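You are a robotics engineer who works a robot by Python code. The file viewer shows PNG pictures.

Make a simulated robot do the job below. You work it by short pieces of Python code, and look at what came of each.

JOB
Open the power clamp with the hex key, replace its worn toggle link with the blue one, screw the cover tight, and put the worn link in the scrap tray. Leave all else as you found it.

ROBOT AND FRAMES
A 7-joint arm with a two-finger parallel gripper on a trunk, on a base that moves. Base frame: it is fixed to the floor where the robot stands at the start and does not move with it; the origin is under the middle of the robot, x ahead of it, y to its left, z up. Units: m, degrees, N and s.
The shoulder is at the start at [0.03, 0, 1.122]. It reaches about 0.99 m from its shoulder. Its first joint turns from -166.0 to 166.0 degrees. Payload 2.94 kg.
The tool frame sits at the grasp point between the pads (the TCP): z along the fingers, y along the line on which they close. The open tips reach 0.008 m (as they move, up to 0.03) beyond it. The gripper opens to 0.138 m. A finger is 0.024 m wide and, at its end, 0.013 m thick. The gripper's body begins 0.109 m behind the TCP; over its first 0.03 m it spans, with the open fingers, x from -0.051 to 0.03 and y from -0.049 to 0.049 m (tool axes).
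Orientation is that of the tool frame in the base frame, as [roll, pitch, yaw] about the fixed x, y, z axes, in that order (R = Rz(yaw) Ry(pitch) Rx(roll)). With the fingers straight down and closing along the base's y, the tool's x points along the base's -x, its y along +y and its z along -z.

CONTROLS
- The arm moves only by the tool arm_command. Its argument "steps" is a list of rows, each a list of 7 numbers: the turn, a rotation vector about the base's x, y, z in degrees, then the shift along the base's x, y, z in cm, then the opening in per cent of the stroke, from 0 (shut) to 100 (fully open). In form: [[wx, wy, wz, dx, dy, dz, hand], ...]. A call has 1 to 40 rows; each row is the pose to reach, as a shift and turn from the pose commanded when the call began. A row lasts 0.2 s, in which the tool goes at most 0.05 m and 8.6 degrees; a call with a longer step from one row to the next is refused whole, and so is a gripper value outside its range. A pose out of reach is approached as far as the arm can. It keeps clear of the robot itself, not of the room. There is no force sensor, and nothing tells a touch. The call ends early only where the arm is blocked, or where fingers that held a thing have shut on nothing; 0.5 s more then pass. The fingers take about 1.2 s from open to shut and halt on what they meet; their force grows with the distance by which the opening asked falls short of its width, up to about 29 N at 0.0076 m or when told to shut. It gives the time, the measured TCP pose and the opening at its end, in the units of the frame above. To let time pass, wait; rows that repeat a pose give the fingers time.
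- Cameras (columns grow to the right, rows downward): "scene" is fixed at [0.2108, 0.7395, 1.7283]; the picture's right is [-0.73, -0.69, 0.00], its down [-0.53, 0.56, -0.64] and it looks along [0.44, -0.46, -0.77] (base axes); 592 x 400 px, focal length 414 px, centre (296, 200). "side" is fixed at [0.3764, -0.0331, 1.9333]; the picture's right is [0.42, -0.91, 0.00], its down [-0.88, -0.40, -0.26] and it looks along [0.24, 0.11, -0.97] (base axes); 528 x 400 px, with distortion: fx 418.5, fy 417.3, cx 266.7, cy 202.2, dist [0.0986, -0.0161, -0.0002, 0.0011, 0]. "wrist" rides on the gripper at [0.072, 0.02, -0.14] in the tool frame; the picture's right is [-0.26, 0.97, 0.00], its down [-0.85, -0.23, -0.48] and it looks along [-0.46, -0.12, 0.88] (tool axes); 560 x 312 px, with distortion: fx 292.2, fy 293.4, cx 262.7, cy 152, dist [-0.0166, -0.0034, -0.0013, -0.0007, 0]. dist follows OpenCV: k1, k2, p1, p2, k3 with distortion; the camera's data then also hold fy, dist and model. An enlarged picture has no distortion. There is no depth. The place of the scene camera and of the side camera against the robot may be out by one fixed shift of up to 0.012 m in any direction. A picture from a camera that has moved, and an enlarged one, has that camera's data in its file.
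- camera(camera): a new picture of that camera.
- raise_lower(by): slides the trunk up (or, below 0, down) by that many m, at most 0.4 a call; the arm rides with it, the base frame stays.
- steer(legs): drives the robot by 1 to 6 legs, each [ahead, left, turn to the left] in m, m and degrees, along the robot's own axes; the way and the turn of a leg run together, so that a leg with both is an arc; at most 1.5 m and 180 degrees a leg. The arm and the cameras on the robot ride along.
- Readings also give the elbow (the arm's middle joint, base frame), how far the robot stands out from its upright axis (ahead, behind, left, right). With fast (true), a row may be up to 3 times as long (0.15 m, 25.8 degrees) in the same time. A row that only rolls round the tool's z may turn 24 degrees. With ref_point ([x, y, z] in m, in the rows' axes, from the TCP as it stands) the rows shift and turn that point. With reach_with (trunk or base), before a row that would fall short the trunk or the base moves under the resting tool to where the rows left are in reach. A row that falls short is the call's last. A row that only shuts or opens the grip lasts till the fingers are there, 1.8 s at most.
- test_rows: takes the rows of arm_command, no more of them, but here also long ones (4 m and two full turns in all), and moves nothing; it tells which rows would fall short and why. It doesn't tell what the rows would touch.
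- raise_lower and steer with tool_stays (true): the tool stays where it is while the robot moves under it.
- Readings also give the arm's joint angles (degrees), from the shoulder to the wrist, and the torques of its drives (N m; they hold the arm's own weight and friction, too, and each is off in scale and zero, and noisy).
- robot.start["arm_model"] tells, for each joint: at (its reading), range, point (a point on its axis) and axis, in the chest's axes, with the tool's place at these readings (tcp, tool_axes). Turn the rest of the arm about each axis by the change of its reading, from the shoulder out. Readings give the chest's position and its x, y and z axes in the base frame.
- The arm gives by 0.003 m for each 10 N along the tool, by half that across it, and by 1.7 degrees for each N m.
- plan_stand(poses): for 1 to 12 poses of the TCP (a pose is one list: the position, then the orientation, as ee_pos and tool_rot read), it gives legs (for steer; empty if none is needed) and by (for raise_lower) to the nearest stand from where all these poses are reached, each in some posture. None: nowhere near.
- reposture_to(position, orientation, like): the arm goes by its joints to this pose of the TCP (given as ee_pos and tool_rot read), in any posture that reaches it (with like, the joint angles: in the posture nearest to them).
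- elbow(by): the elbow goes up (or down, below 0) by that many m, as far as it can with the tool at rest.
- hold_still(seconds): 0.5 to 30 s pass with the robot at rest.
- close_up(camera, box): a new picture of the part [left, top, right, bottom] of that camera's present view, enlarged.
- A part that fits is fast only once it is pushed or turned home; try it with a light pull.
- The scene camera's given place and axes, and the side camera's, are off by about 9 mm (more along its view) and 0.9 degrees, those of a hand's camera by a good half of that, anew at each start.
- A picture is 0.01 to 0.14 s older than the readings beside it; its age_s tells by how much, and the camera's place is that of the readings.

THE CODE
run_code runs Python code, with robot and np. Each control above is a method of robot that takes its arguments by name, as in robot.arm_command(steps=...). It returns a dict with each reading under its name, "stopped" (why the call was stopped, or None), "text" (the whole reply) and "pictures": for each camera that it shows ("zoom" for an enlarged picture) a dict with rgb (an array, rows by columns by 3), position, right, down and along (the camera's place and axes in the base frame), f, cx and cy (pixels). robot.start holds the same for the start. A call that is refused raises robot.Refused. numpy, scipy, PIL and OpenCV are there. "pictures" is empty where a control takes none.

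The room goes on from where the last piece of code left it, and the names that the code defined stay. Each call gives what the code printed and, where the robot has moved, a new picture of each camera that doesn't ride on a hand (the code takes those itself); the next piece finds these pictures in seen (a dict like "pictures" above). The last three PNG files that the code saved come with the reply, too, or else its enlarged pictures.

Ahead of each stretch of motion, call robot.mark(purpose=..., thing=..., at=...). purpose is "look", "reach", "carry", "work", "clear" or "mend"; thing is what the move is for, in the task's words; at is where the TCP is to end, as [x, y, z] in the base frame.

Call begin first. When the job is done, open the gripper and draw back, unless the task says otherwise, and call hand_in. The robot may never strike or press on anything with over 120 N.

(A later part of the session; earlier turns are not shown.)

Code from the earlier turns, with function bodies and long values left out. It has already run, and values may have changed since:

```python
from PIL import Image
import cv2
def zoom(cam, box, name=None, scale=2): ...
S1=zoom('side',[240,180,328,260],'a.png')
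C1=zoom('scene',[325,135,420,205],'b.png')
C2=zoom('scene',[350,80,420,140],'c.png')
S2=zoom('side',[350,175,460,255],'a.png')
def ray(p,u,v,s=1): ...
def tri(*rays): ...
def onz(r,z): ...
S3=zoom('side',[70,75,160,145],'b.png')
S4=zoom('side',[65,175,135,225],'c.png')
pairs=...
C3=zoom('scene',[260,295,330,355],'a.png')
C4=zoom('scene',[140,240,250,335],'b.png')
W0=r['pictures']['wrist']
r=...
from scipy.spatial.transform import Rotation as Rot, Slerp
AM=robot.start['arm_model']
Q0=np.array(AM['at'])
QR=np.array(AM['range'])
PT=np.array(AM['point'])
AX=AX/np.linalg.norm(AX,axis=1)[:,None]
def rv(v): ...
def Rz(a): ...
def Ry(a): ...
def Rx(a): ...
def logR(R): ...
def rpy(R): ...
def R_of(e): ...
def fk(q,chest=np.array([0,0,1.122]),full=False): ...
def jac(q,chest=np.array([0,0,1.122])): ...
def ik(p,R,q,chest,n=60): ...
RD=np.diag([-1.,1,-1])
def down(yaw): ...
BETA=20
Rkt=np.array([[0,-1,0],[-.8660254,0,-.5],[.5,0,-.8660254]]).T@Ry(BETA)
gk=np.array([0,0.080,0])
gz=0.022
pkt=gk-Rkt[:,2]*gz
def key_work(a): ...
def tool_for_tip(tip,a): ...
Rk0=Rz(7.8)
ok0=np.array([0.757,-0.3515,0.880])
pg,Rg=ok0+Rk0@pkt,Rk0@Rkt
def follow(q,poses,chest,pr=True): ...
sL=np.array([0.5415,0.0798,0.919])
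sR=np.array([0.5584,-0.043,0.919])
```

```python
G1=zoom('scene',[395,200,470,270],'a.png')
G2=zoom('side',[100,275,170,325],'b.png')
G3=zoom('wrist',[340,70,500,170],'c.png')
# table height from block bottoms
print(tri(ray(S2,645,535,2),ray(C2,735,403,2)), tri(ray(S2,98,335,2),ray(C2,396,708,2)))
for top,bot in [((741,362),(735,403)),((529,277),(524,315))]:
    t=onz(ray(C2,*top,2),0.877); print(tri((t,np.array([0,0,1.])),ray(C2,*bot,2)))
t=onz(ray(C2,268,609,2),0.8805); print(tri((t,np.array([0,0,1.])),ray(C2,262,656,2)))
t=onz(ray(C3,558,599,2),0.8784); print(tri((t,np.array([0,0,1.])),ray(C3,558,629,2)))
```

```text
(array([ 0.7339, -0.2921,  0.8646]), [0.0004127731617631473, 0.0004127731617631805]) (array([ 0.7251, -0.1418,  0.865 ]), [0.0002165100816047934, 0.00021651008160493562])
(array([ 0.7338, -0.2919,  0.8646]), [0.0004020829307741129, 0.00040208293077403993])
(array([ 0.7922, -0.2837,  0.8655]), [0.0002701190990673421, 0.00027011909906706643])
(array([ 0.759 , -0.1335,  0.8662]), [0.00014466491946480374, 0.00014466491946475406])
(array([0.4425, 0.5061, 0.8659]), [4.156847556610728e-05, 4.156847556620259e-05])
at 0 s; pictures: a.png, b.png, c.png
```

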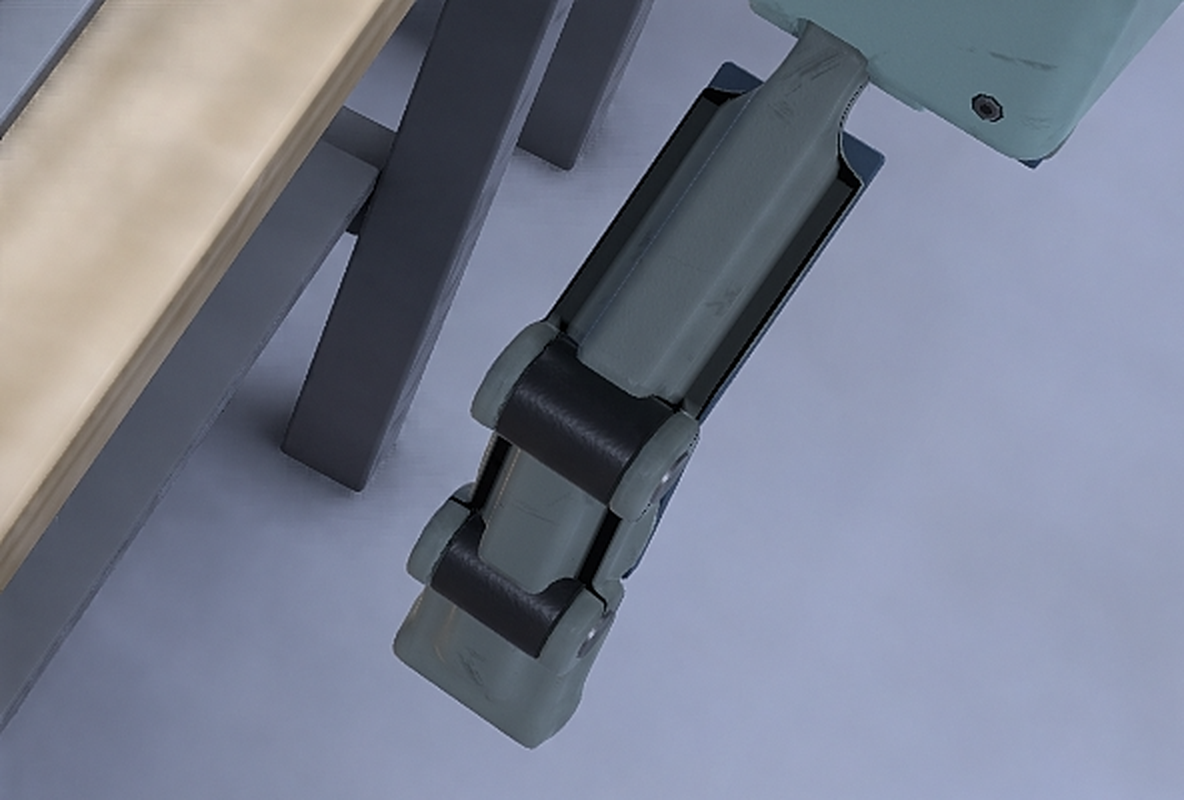

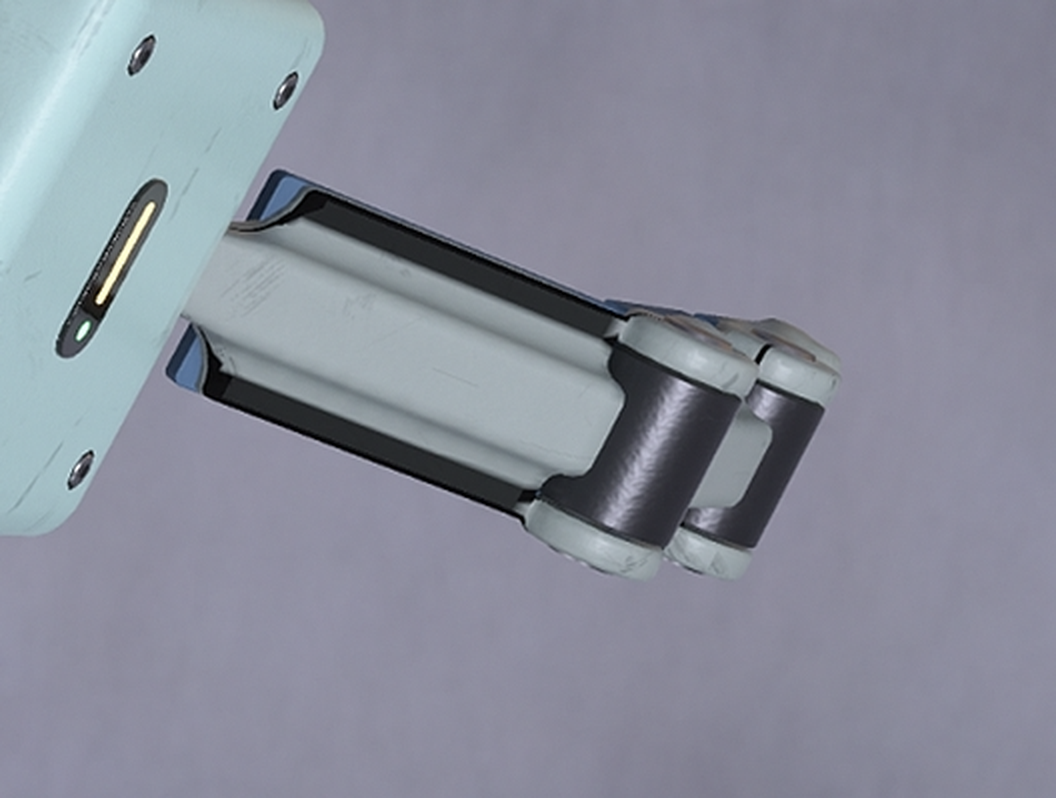

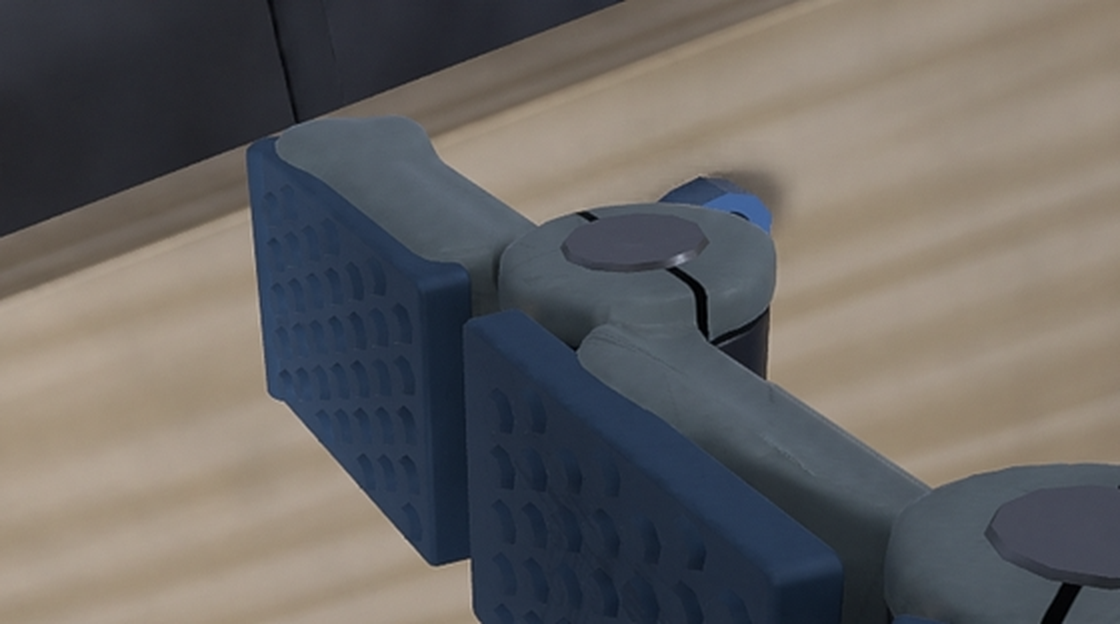

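```python
PC=np.array([0.3136,0.2528,1.1319]);RC=RD.copy();HC=100.
def row(p,R,h): return [*map(float,logR(R@RC.T)),*map(float,(np.array(p)-PC)*100),float(h)]
def setgrip(beta,gz=0.024,r=0.080):
    global Rkt,pkt,pg,Rg
    Rkt=np.array([[0,-1,0],[-.8660254,0,-.5],[.5,0,-.8660254]]).T@Ry(beta)
    pkt=np.array([0,r,0])-Rkt[:,2]*gz
    pg,Rg=ok0+Rk0@pkt,Rk0@Rkt
setgrip(5)
for sh in ([0,0,0],[0.08,0,0]):
  sh=np.array(sh)
  for nm,s in (('R',sR),('L',sL)):
    A=list(range(0,-201,-15))
    poses=[(pg+[0,0,.1],Rg),(pg,Rg),(pg+[0,0,.1],Rg)]+[tool_for_tip(s,a) for a in A]
    try:
        r=robot.test_rows(steps=[row(p+sh,R,10) for p,R in poses]);print(sh,nm,r['text'])
    except robot.Refused as e: print(e)
print(list(enumerate(A,4)))
```

```text
[0 0 0] R would fall short: row 4, 12, 13, 14, 17 (row 4: the arm is stretched; short by 0.104 m and 58.0 degrees; another posture of the arm reaches the last pose; with reach_with the robot looks for a place from which the rows are in reach)
[0 0 0] L would fall short: row 10, 11, 12, 13, 14, 15, 16, 17 (row 10: joint 4 at its end (1 is at the shoulder); short by 0.006 m and 4.0 degrees; another posture of the arm reaches the last pose; with reach_with the robot looks for a place from which the rows are in reach)
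[0.08 0.   0.  ] R would fall short: row 4, 5, 6, 7, 8, 17 (row 4: the arm is stretched; short by 0.22 m and 123.0 degrees; another posture of the arm reaches the last pose; with reach_with the robot looks for a place from which the rows are in reach)
[0.08 0.   0.  ] L would fall short: row 4, 5, 6, 17 (row 4: the arm is stretched; short by 0.326 m and 119.0 degrees; another posture of the arm reaches the last pose; with reach_with the robot looks for a place from which the rows are in reach)
[(4, 0), (5, -15), (6, -30), (7, -45), (8, -60), (9, -75), (10, -90), (11, -105), (12, -120), (13, -135), (14, -150), (15, -165), (16, -180), (17, -195)]
at 0 s; pictures: scene, side
```

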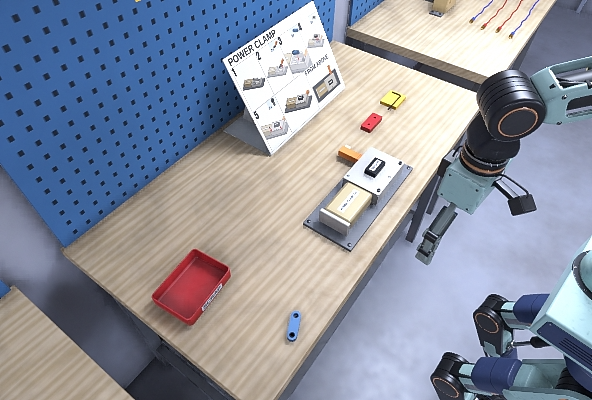

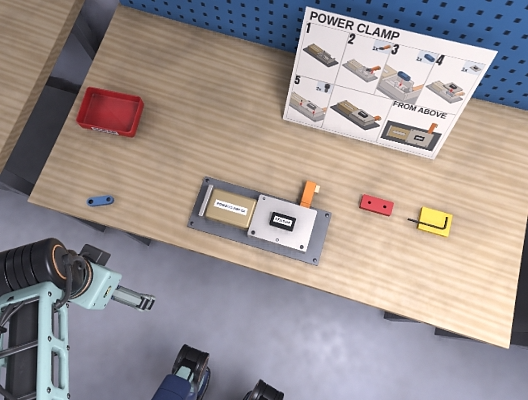

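```python
def key_R(yaw,pitch): return Rz(yaw)@Ry(pitch)
def transit(p0,p1,a,n=8):
    out=[]
    for t in np.linspace(0,1,n+1)[1:]:
        out.append((p0+(p1-p0)*t,key_R(7.8+(a-90-7.8)*t,90*t**1.3)@Rkt))
    return out
for sh in ([0,0,-0.1],[0.04,0,0],[0.07,0,0],[0.1,0,0],[0.05,0.1,0]):
    sh=np.array(sh)
    pw=tool_for_tip(sR+[0,0,.04],-135)[0]
    AR=[-135,-120,-105,-90,-75,-60,-45,-30];AL=[-60,-90,-105,-120,-135,-150,-165,-175,-185,-150,-120,-90]
    poses=[(pg+[0,0,.06],Rg),(pg,Rg),(pg+[0,0,.06],Rg)]+transit(pg+[0,0,.06],pw,-135,7)+[tool_for_tip(sR,a) for a in AR]+[tool_for_tip(sL,a) for a in AL]
    try:
        r=robot.test_rows(steps=[row(p+sh,R,10) for p,R in poses]);print(sh,r['text'])
    except robot.Refused as e: print(e)
print(list(enumerate(AR+AL,11)))
```

```text
[ 0.   0.  -0.1] would fall short: row 27, 28 (row 27: joint 6, 7 at its end (1 is at the shoulder); short by 0.005 m and 116.0 degrees; another posture of the arm reaches the last pose; with reach_with the robot looks for a place from which the rows are in reach)
[0.04 0.   0.  ] would fall short: row 27, 28 (row 27: joint 6, 7 at its end (1 is at the shoulder); short by 0.005 m and 124.0 degrees; another posture of the arm reaches the last pose; with reach_with the robot looks for a place from which the rows are in reach)
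[0.07 0.   0.  ] would fall short: row 5, 6, 7, 27, 28 (row 5: the arm is stretched; short by 0.006 m and 6.0 degrees; another posture of the arm reaches the last pose; with reach_with the robot looks for a place from which the rows are in reach)
[0.1 0.  0. ] would fall short: row 1, 2, 3, 5, 6, 7, 8, 27, 28 (row 1: the arm is stretched; short by 0.011 m and 1.0 degrees; another posture of the arm reaches the last pose; with reach_with the robot looks for a place from which the rows are in reach)
[0.05 0.1  0.  ] would fall short: row 27, 28 (row 27: joint 6 at its end (1 is at the shoulder); short by 0.005 m and 87.0 degrees; another posture of the arm reaches the last pose; with reach_with the robot looks for a place from which the rows are in reach)
[(11, -135), (12, -120), (13, -105), (14, -90), (15, -75), (16, -60), (17, -45), (18, -30), (19, -60), (20, -90), (21, -105), (22, -120), (23, -135), (24, -150), (25, -165), (26, -175), (27, -185), (28, -150), (29, -120), (30, -90)]
at 0 s; pictures: scene, side
```

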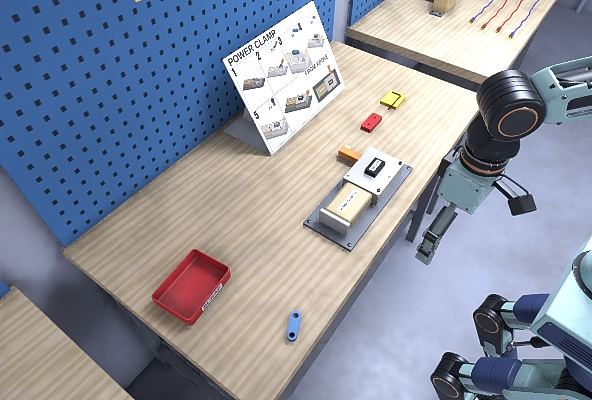

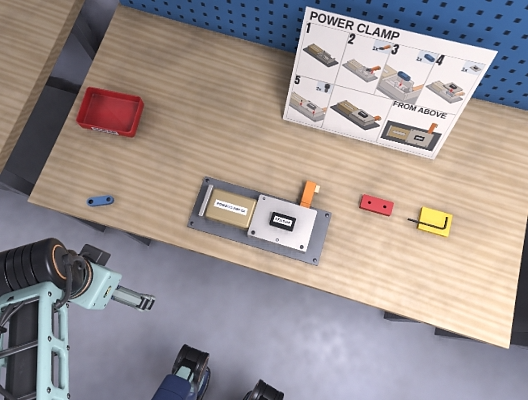

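```python
CAL={'side':np.zeros(6),'scene':np.zeros(6),'wrist':np.zeros(6)}
SIZE={'side':(528,400),'scene':(592,400),'wrist':(560,312)}
def campose(p,cal=None,extra=None):
    if '_R' not in p:
        U,_,Vt=np.linalg.svd(np.array([p['right'],p['down'],p['along']]).T);p['_R']=U@Vt
    R=p['_R'];c=(cal or CAL)[p['cam']]
    if extra is not None:c=c+extra
    return np.array(p['position'])+R@c[:3],R@rv(c[3:])
def proj(p,X,cal=None,extra=None):
    if extra is None: extra=EX.get(p.get('stop'))
    o,R=campose(p,cal,extra);x=(np.asarray(X)-o)@R
    return np.stack([p['cx']+p['f']*x[...,0]/x[...,2]-.5,p['cy']+p.get('fy',p['f'])*x[...,1]/x[...,2]-.5],-1)
def ray(p,u,v,s=1):
    o,R=campose(p,None,EX.get(p.get('stop')))
    d=R@np.array([((u+.5)/s-p['cx'])/p['f'],((v+.5)/s-p['cy'])/p.get('fy',p['f']),1]);return o,d/np.linalg.norm(d)
EX={};STOP=0
def save(rgb,name,scale=2):
    im=Image.fromarray(np.ascontiguousarray(rgb));im.resize((int(im.width*scale),int(im.height*scale)),Image.LANCZOS).save(name)
def tag(p,cam):
    p=dict(p);p['cam']=cam;p['stop']=STOP if cam=='wrist' else None;return p
def zoom(cam,box,name=None,scale=2):
    p=tag(robot.close_up(camera=cam,box=[int(round(b)) for b in box])['pictures']['zoom'],cam)
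    if name:save(p['rgb'],name,scale)
    return p
def full(cam,name=None,scale=2):
    p=tag(robot.camera(camera=cam)['pictures'][cam],cam)
    if name:save(p['rgb'],name,scale)
    return p
def look(cam,X,mag=6,name=None,scale=2,base=None):
    b=base or full(cam);u,v=proj(b,X);W,H=SIZE[cam]
    o,R=campose(b)
    if (np.array(X)-o)@R[:,2]<0 or not(-5<u<W+5 and -5<v<H+5):return None
    w,h=W/mag,H/mag;l=np.clip(u-w/2,0,W-w);t=np.clip(v-h/2,0,H-h)
    return zoom(cam,[l,t,l+w,t+h],name,scale)
for p in (S1,S2,S3,S4,G2):p['cam']='side'
for p in (C1,C2,C3,C4,G1):p['cam']='scene'
W0['cam']='wrist';G3['cam']='wrist'
def rect(p,X,half,res=0.0002):
    # top view: picture up = +x, picture right = -y
    n=int(round(half/res));g=np.arange(-n,n+1)*res
    P=np.zeros((2*n+1,2*n+1,3))+X;P[...,0]-=g[:,None];P[...,1]-=g[None,:]
    uv=proj(p,P).astype(np.float32)
    return cv2.remap(p['rgb'],uv[...,0],uv[...,1],cv2.INTER_CUBIC)
def unrect(X,half,res,c,r):
    n=int(round(half/res));return np.array(X)+[-(r-n)*res,-(c-n)*res,0]
S5=zoom('side',[185,170,275,240]);C5=zoom('scene',[300,175,395,255])
LM={'dowA':np.array([0.632,0.092,0.9182]),'dowB':np.array([0.5498,0.0183,0.9171]),'sens':np.array([0.595,0.0242,0.9345]),'holeR':np.array([0.7509,-0.1959,0.8805]),'linkD':np.array([0.4495,0.4986,0.8783]),'cyl':np.array([0.577,0.157,0.915])}
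HS={'dowA':.0055,'dowB':.0055,'sens':.012,'holeR':.0065,'linkD':.0075,'cyl':.016}
SRC={'dowA':S1,'dowB':S1,'sens':S1,'holeR':S2,'linkD':S4,'cyl':S5}
save(np.hstack([rect(SRC[k],LM[k],.02) for k in LM]),'a.png',1)
look('wrist',[0.58,0.07,0.92],3,'b.png');
```

```text
at 0 s; pictures: a.png, b.png
```

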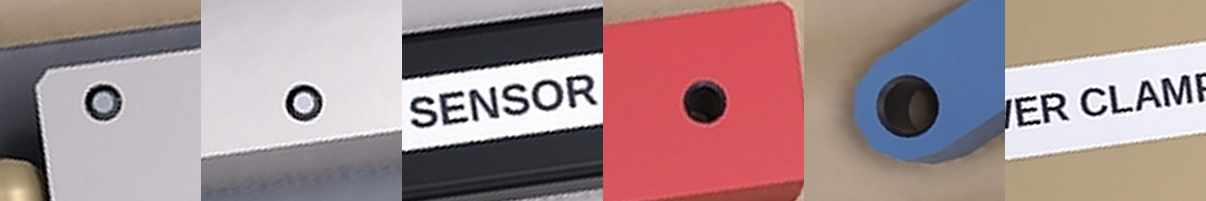

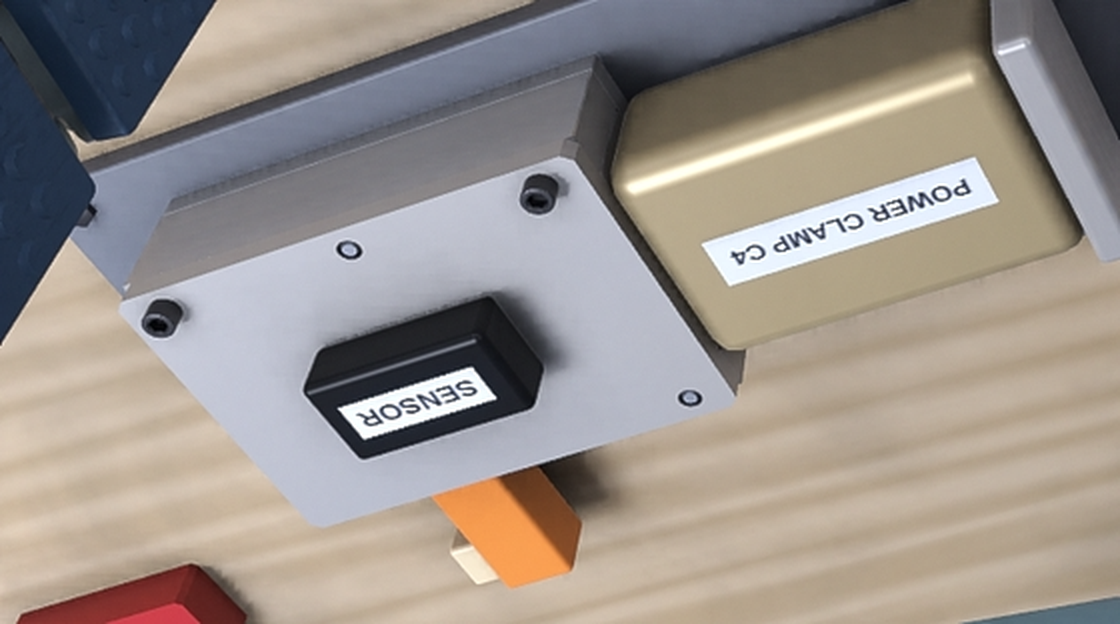

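```python
RES=0.0001
def gray(a,k=None):
    if k and k.startswith('hole'):return a[...,0].astype(np.float32)-a[...,2]
    if k and k.startswith('link'):return np.maximum(a[...,2].astype(np.float32)-a[...,0],0)
    return cv2.cvtColor(a,cv2.COLOR_RGB2GRAY).astype(np.float32)
LM['key5']=np.array([0.7508,-0.3066,0.883]);HS['key5']=.002;SRC['key5']=look('side',LM['key5'])
TP={k:gray(rect(SRC[k],LM[k],HS[k],RES),k) for k in LM}
OBS=[(k,SRC[k],proj(SRC[k],LM[k])) for k in LM]
def match(p,k,search=0.012):
    half=HS[k]+search;im=rect(p,LM[k],half,RES)
    m=cv2.matchTemplate(gray(im,k),TP[k],cv2.TM_CCOEFF_NORMED);m[~np.isfinite(m)]=0
    _,sc,_,(c,r)=cv2.minMaxLoc(m);n=TP[k].shape[0]//2
    X=unrect(LM[k],half,RES,c+n,r+n)
    return X,sc
def observe(cam,keys,search=0.012,thr=0.75,mag=6,name='a.png'):
    b=full(cam);ims=[]
    for k in keys:
        d=np.linalg.norm(LM[k]-b['position'])
        m=float(np.clip(SIZE[cam][1]/(2.6*(HS[k]+search)/d*b['f']),1.5,mag))
        p=look(cam,LM[k],m,base=b)
        if p is None:print(k,'out of view');continue
        X,sc=match(p,k,search);print(cam,k,'score %.2f'%sc,'shift mm',((X-LM[k])*1000).round(1))
        ims.append(rect(p,X,.012,0.00015))
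        if sc>thr:OBS.append((k,p,proj(p,X)))
    if ims and name:save(np.hstack(ims),name,1)
observe('scene',list(LM),0.008)
observe('wrist',['dowA','dowB','sens','cyl','holeR'],0.025,name='b.png')
```

```text
scene dowA score 0.95 shift mm [0.6 0.6 0. ]
scene dowB score 0.96 shift mm [0.3 0.7 0. ]
scene sens score 0.99 shift mm [0.3 0.4 0. ]
scene holeR score 0.99 shift mm [-0.1  0.3  0. ]
scene linkD score 1.00 shift mm [2.2 0.9 0. ]
scene cyl score 0.94 shift mm [ 1.4 -1.5  0. ]
scene key5 score 0.65 shift mm [-0.9  0.3  0. ]
wrist dowA score 0.92 shift mm [-5.  -0.7  0. ]
wrist dowB score 0.94 shift mm [-2.8 -0.2  0. ]
wrist sens score 0.98 shift mm [-3.8 -0.2  0. ]
wrist cyl score 0.96 shift mm [-2.  -2.8  0. ]
wrist holeR score 0.97 shift mm [-6.1  0.8  0. ]
at 0 s; pictures: a.png, b.png
```

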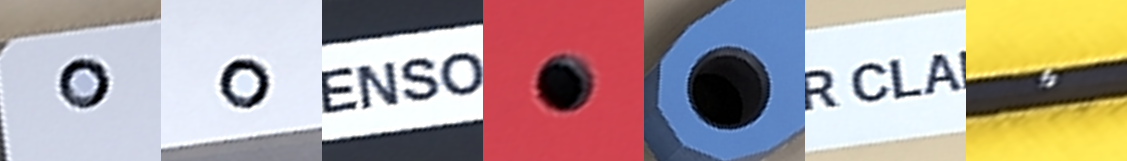

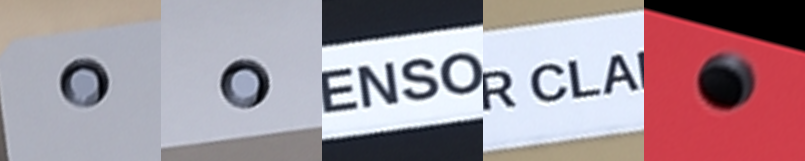

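```python
LOG=[];LAST=robot.start
def show(r):
    global LAST,STOP
    LAST=r;STOP+=1
    dp=(np.array(r['ee_pos'])-PC)*1000;dr=logR(R_of(r['tool_rot'])@RC.T)
    LOG.append(dict(stop=STOP,PC=PC.copy(),RC=RC.copy(),r={k:v for k,v in r.items() if k!='pictures'}))
    print('#%d t=%.1f'%(STOP,r['clock']),'pos',np.array(r['ee_pos']),'err mm',dp.round(1),'deg',dr.round(2),'open',r['opening'],'\n   q',r['joint angles'],'tau',r['joint torques'],'chest',r['chest position'],('STOPPED: %s'%r['stopped']) if r['stopped'] else '')
def send(poses,**kw):
    global PC,RC,HC
    for i in range(0,len(poses),40):
        ch=poses[i:i+40]
        r=robot.arm_command(steps=[row(*x) for x in ch],**kw)
        PC,RC,HC=np.array(ch[-1][0],float),ch[-1][1].copy(),ch[-1][2]
        show(r)
        if r['stopped']:
            print(r['text']);PC=np.array(r['ee_pos']);RC=R_of(r['tool_rot']);raise RuntimeError('stopped')
    return r
def pct(w): return w/0.138*100
def timed(dense,v=0.2,w=38,acc=0.4):
    # dense: list of (p,R,h) -> rows at 0.2 s with eased start and end
    c=[0]
    for a,b in zip(dense[:-1],dense[1:]):
        c.append(c[-1]+max(np.linalg.norm(b[0]-a[0])/v,np.linalg.norm(logR(b[1]@a[1].T))/w,abs(b[2]-a[2])/70,1e-9))
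    c=np.array(c);n=max(1,int(np.ceil((c[-1]+acc)/0.2)));T=n*0.2;ta=min(acc,T/2)
    def s(t): return (t*t/2/ta if t<ta else (t-ta/2 if t<T-ta else T-ta-(T-t)**2/2/ta))/(T-ta)
    out=[]
    for i in range(1,n+1):
        x=s(i*0.2)*c[-1];j=min(max(np.searchsorted(c,x)-1,0),len(c)-2);f=np.clip((x-c[j])/(c[j+1]-c[j]),0,1);a,b=dense[j],dense[j+1]
        out.append((a[0]+(b[0]-a[0])*f,rv(logR(b[1]@a[1].T)*f)@a[1],a[2]+(b[2]-a[2])*f))
    out[-1]=dense[-1];return out
def path(wps,v=0.2,w=38,blend=0.3):
    pts=[(PC.copy(),RC.copy(),HC)]
    for x in wps:
        x=list(x)+[None]*(3-len(x))
        pts.append((np.array(x[0],float) if x[0] is not None else pts[-1][0],x[1] if x[1] is not None else pts[-1][1],x[2] if x[2] is not None else pts[-1][2]))
    def mix(a,b,f): return (a[0]+(b[0]-a[0])*f,rv(logR(b[1]@a[1].T)*f)@a[1],a[2]+(b[2]-a[2])*f)
    d=[pts[0]]
    for i in range(1,len(pts)-1):
        if blend>0:
            la,lb=np.linalg.norm(pts[i][0]-pts[i-1][0])+1e-6,np.linalg.norm(pts[i+1][0]-pts[i][0])+1e-6;l=blend*min(la,lb)
            a=mix(pts[i],pts[i-1],l/la);b=mix(pts[i],pts[i+1],l/lb)
            d+=[mix(mix(a,pts[i],f),mix(pts[i],b,f),f) for f in np.linspace(0,1,7)]
        else:d.append(pts[i])
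    d.append(pts[-1]);return timed(d,v,w)
def go(*wps,v=0.2,w=38,blend=0.3,**kw): return send(path(wps,v,w,blend),**kw)
def test(poses):
    if len(poses)>40:poses=[poses[int(i)] for i in np.linspace(0,len(poses)-1,40)]
    print(robot.test_rows(steps=[row(*x) for x in poses])['text'])
def mark(purpose,thing,at): robot.mark(purpose=purpose,thing=thing,at=[float(x) for x in at])
mark('reach','hex key',pg)
r=robot.raise_lower(by=0.095,tool_stays=True);show(r)
PC=(PC+np.array(r['ee_pos']))/2 if np.linalg.norm(PC-r['ee_pos'])<0.002 else np.array(r['ee_pos'])
go(([0.54,0.03,1.03],down(50),pct(0.012)))
full('wrist','b.png')
observe('wrist',['dowA','dowB','sens','cyl','holeR'],0.015,name='a.png')
```

```text
#1 t=1.8 pos [0.3141 0.2526 1.1309] err mm [ 0.5 -0.2 -1. ] deg [-0.1 -0.   0. ] open 0.138 
   q [-8.3, 7.2, 35.7, 118.1, -5.0, 56.3, 46.5] tau [0.3, -11.68, 0.68, -7.9, 0.09, 0.06, 0.2] chest [-0.0002, -0.0, 1.215] 
#2 t=4.5 pos [0.5406 0.0285 1.03  ] err mm [ 0.6 -1.5  0. ] deg [ 0.15 -0.13  0.1 ] open 0.0119 
   q [17.7, 35.2, 28.1, 97.8, -19.9, 52.0, -31.7] tau [-0.37, -20.54, 2.33, -6.57, -0.01, -0.12, 0.18] chest [0.0007, 0.0004, 1.2145] 
wrist dowA score 0.94 shift mm [ 5.7 -5.2  0. ]
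wrist dowB score 0.95 shift mm [ 7.2 -2.8  0. ]
wrist sens score 0.49 shift mm [  7.4 -13.1   0. ]
wrist cyl score 0.90 shift mm [ 8.  -5.3  0. ]
holeR out of view
at 4 s; pictures: scene, side, b.png, a.png
```

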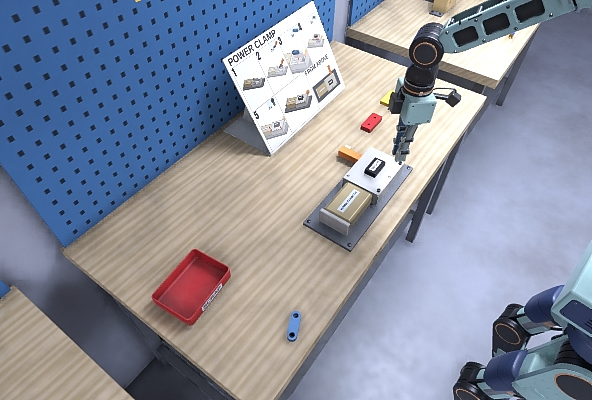

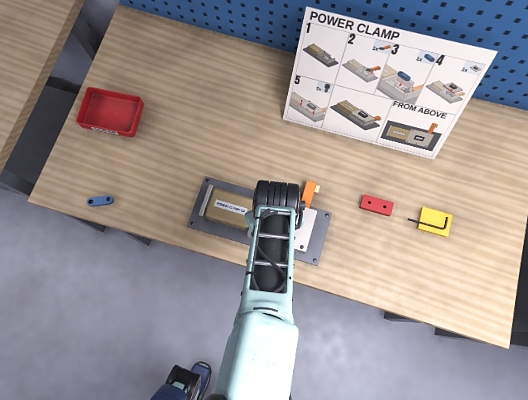

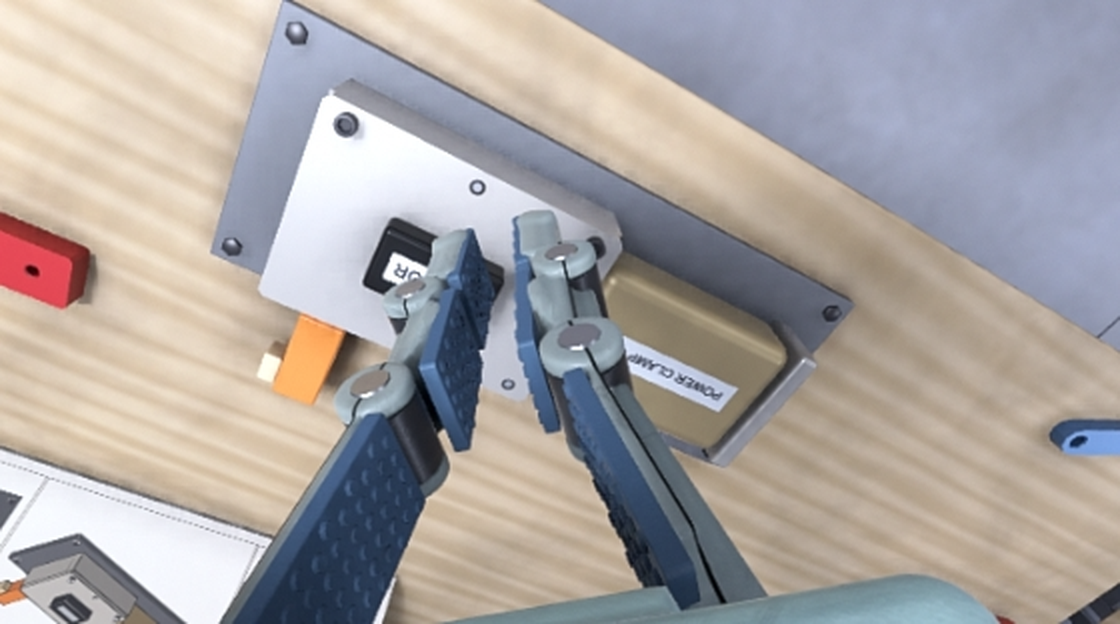

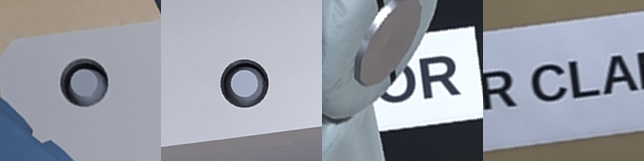

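```python
def addlm(k,X,h,src):
    LM[k]=np.array(X,float);HS[k]=h;SRC[k]=src;TP[k]=gray(rect(src,LM[k],h,RES),k);OBS.append((k,src,proj(src,LM[k])))
addlm('holeL',[0.7456,-0.1564,0.8806],.0065,S2)
X,sc=match(C2,'holeL');print(X,sc)
observe('wrist',['linkD'],0.02,name=None)
WR2=zoom('wrist',[126,36,220,89],'a.png')
WF2=zoom('wrist',[180,90,320,168],'b.png')
CF2=zoom('scene',[355,110,453,176],'c.png')
WP2=zoom('wrist',[150,130,330,230])
```

```text
[ 0.7456 -0.1555  0.8806] 0.9845419526100159
linkD out of view
at 4 s; pictures: a.png, b.png, c.png
```

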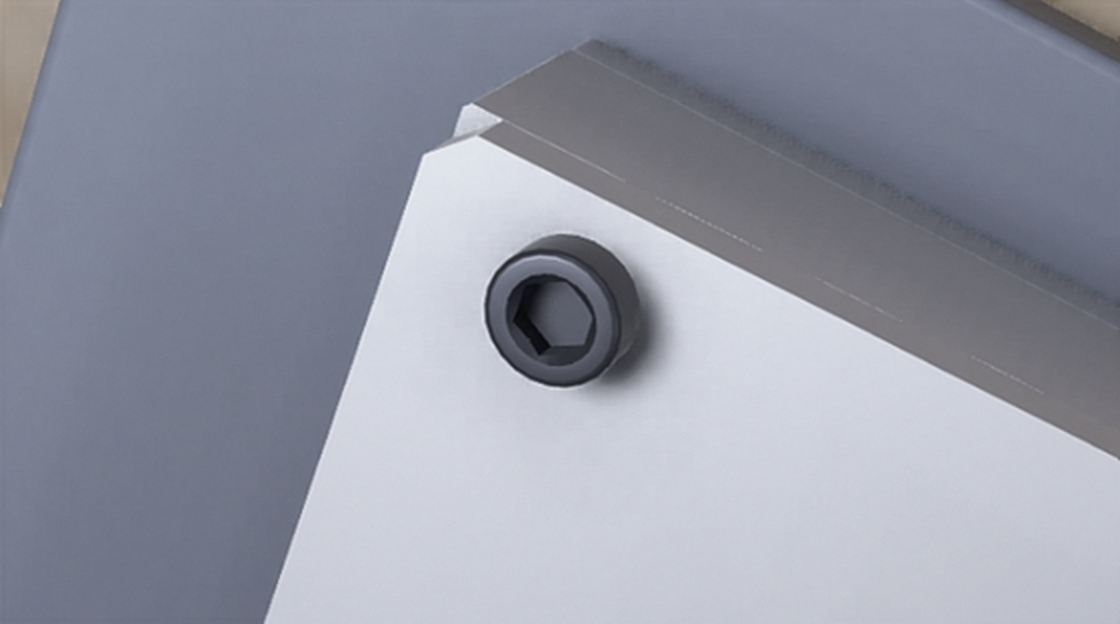

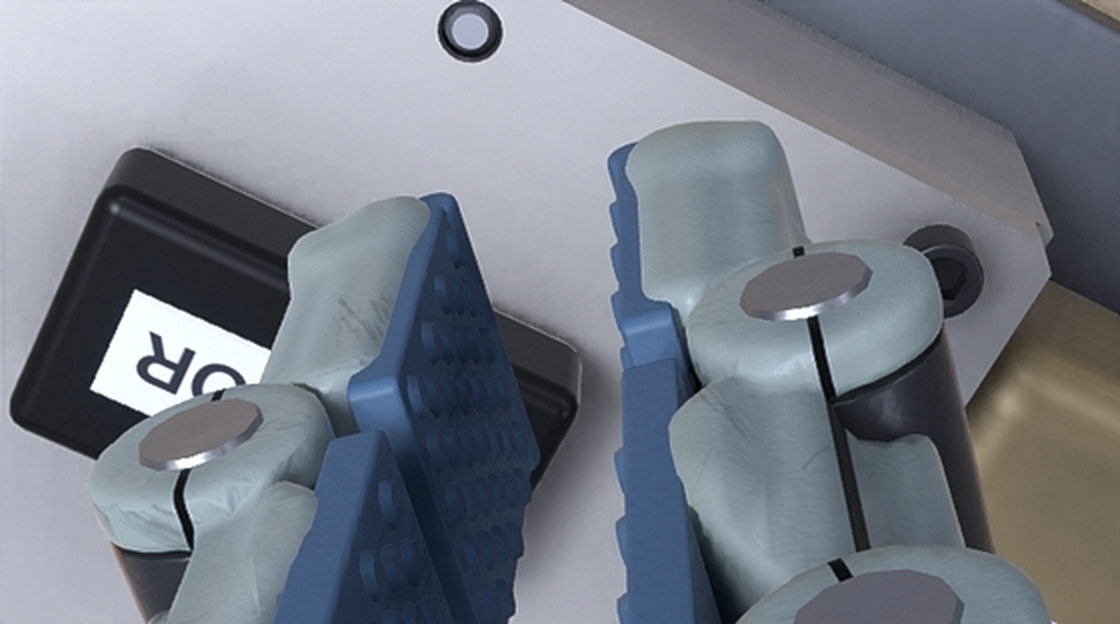

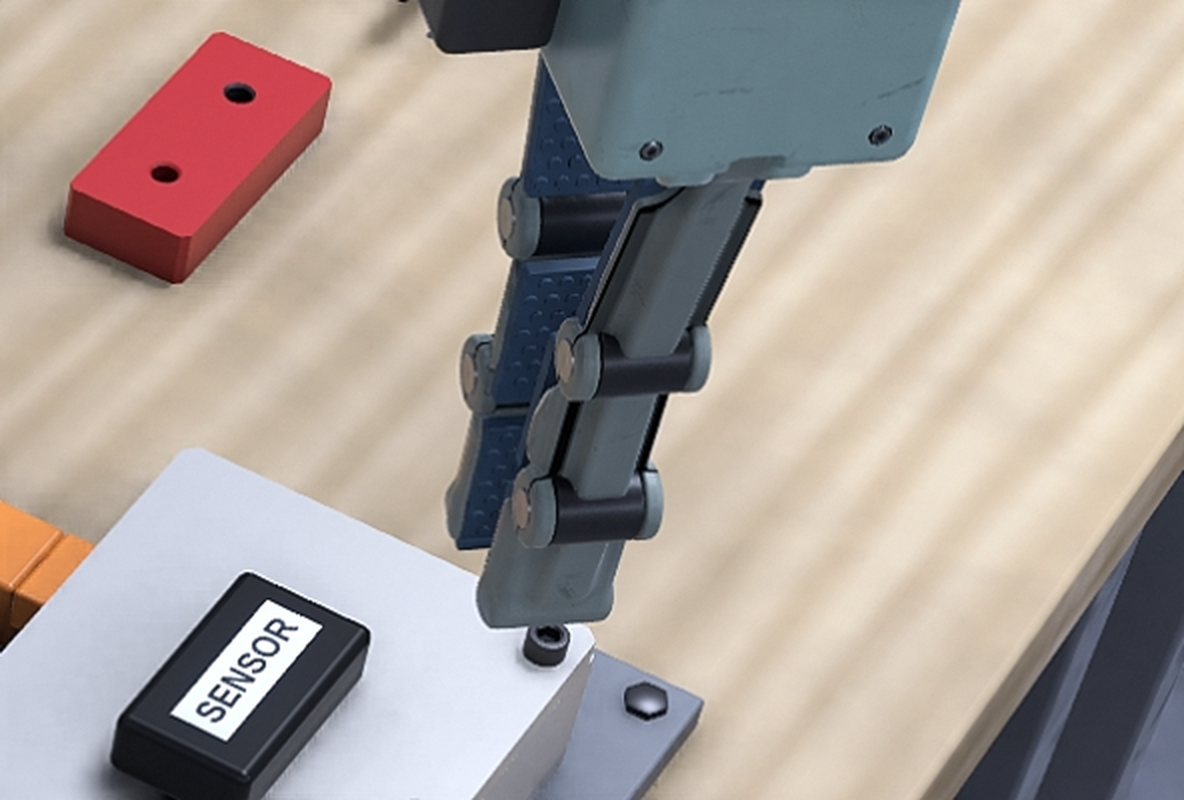

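```python
OBS.append(('holeL',C2,proj(C2,X)))
observe('wrist',['holeL'],0.015,name=None)
p=zoom('wrist',[466,192,560,245]);X,sc=match(p,'linkD',0.03);print(X,sc)
if sc>0.8:OBS.append(('linkD',p,proj(p,X)))
def px(u,v,s=2): return np.array([(u+.5)/s-.5,(v+.5)/s-.5])
LM['sR']=np.array([0.5584,-0.043,0.9218]);LM['sL']=np.array([0.5415,0.0798,0.9228])
OBS+=[('sR',S1,px(703.5,665)),('sR',C1,px(909,314)),('sR',WR2,px(553.5,317.5)),('sL',S1,px(219,521)),('sL',C1,px(661,626))]
save(WP2['rgb'],'c.png')
setgrip(8)
mark('reach','hex key',pg)
go((pg-Rg[:,2]*0.06+[0.003,-0.003,0.0],Rg))
full('wrist','b.png')
observe('wrist',['holeL','holeR','key5'],0.015,name='a.png')
```

```text
wrist holeL score 0.98 shift mm [ 3.1 -1.3  0. ]
[0.4616 0.4715 0.8783] 0.42817503213882446
#3 t=7.1 pos [ 0.7028 -0.2691  0.9513] err mm [-3.5  0.2 -0.7] deg [0.11 0.15 0.1 ] open 0.0119 
   q [45.9, 59.7, 34.4, 78.8, -45.2, 22.6, -91.5] tau [-0.19, -25.63, 5.97, -6.37, -0.1, -1.02, 0.18] chest [-0.0001, -0.0006, 1.2157] 
wrist holeL score 0.52 shift mm [ 5.3 -9.6  0. ]
wrist holeR score 0.55 shift mm [-15.    6.8   0. ]
wrist key5 score 0.56 shift mm [ 8.  -0.8  0. ]
at 7 s; pictures: scene, side, c.png, b.png, a.png
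```

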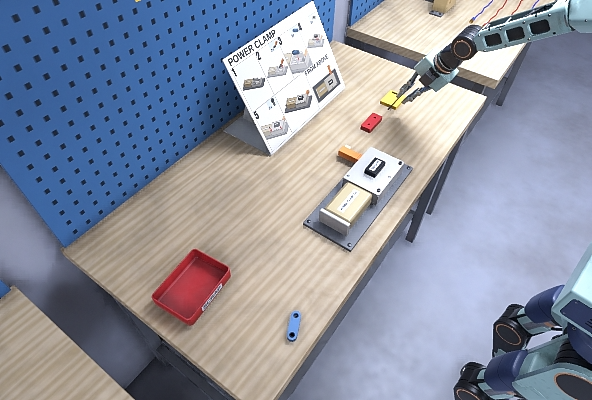

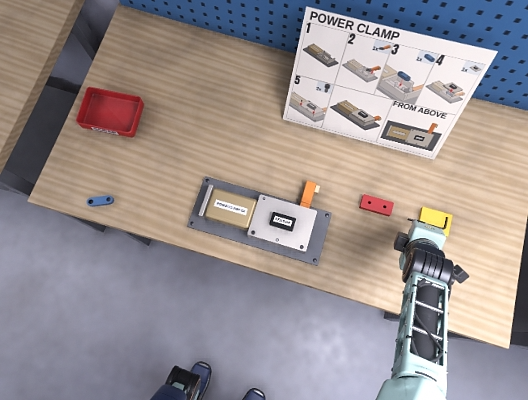

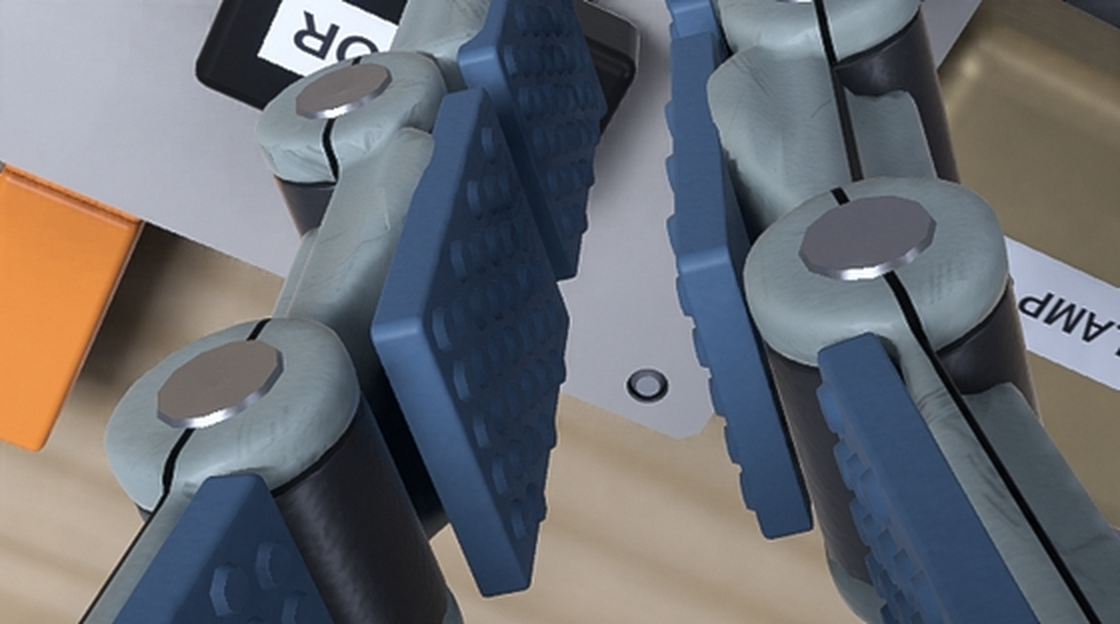

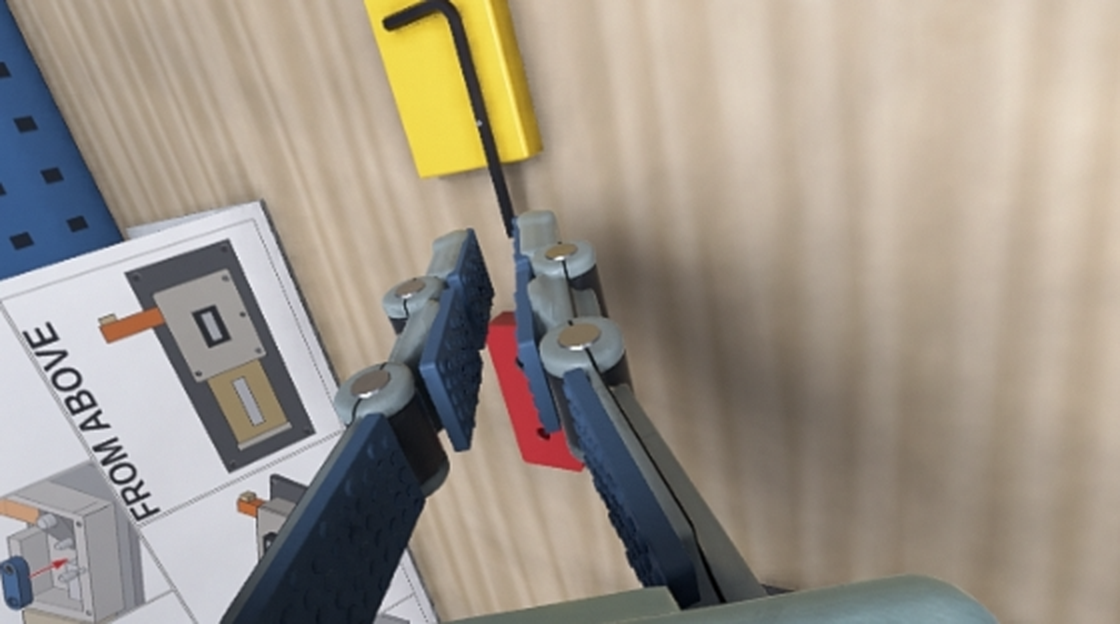

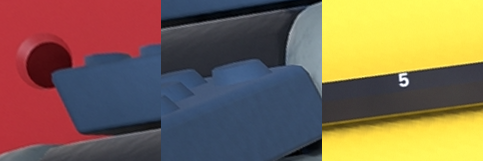

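```python
WST={}
for k,p,uv in OBS:
    if p['cam']=='wrist':WST[p['stop']]=p
WST[3]=full('wrist')
LOG.insert(0,dict(stop=0,PC=np.array([0.3136,0.2528,1.1319]),RC=RD,r=robot.start))
for L in LOG:
    r=L['r'];pf,Rf=fk(r['joint angles'],np.array([0,0,1.122 if L['stop']==0 else 1.215]))
    print(L['stop'],'cmd',L['PC'],'read',r['ee_pos'],'fk',pf,'fkrot',logR(Rf@L['RC'].T).round(2))
    if L['stop'] in WST:
        p=WST[L['stop']];campose(p)
        for nm,P,R in (('cmd',L['PC'],L['RC']),('read',np.array(r['ee_pos']),R_of(r['tool_rot'])),('fk',pf,Rf)):
            print('     ',nm,R.T@(p['position']-P),logR(R.T@p['_R']).round(2))
WK3=zoom('wrist',[170,0,264,53],'a.png')
WT3=zoom('wrist',[180,50,320,128],'b.png')
CF3=zoom('scene',[362,58,460,124],'c.png')
```

```text
0 cmd [0.3136 0.2528 1.1319] read [0.3133, 0.2528, 1.1309] fk [0.3139 0.2529 1.1323] fkrot [ 0.07 -0.07 -0.01]
      cmd [ 0.0718  0.0206 -0.1407] [-19.88 -26.04 102.64]
      read [ 0.0713  0.0206 -0.1418] [-19.79 -25.96 102.65]
      fk [ 0.072   0.0206 -0.1404] [-19.77 -26.04 102.62]
1 cmd [0.3136 0.2528 1.1319] read [0.3141, 0.2526, 1.1309] fk [0.3133 0.2528 1.13  ] fkrot [-0.08  0.13  0.07]
2 cmd [0.54 0.03 1.03] read [0.5406, 0.0285, 1.03] fk [0.5403 0.0288 1.03  ] fkrot [ 0.2  -0.01  0.13]
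      cmd [ 0.0726  0.0184 -0.1404] [-20.29 -26.17 102.67]
      read [ 0.0713  0.02   -0.1406] [-20.09 -26.06 102.79]
      fk [ 0.0714  0.0199 -0.1406] [-20.05 -26.19 102.78]
3 cmd [ 0.7063 -0.2693  0.952 ] read [0.7028, -0.2691, 0.9513] fk [ 0.7031 -0.2698  0.9499] fkrot [0.09 0.17 0.08]
      cmd [ 0.0732  0.0226 -0.1408] [-20.12 -25.95 102.58]
      read [ 0.0733  0.0196 -0.1398] [-19.88 -25.96 102.6 ]
      fk [ 0.0728  0.0192 -0.1411] [-19.89 -25.99 102.58]
at 7 s; pictures: a.png, b.png, c.png
```

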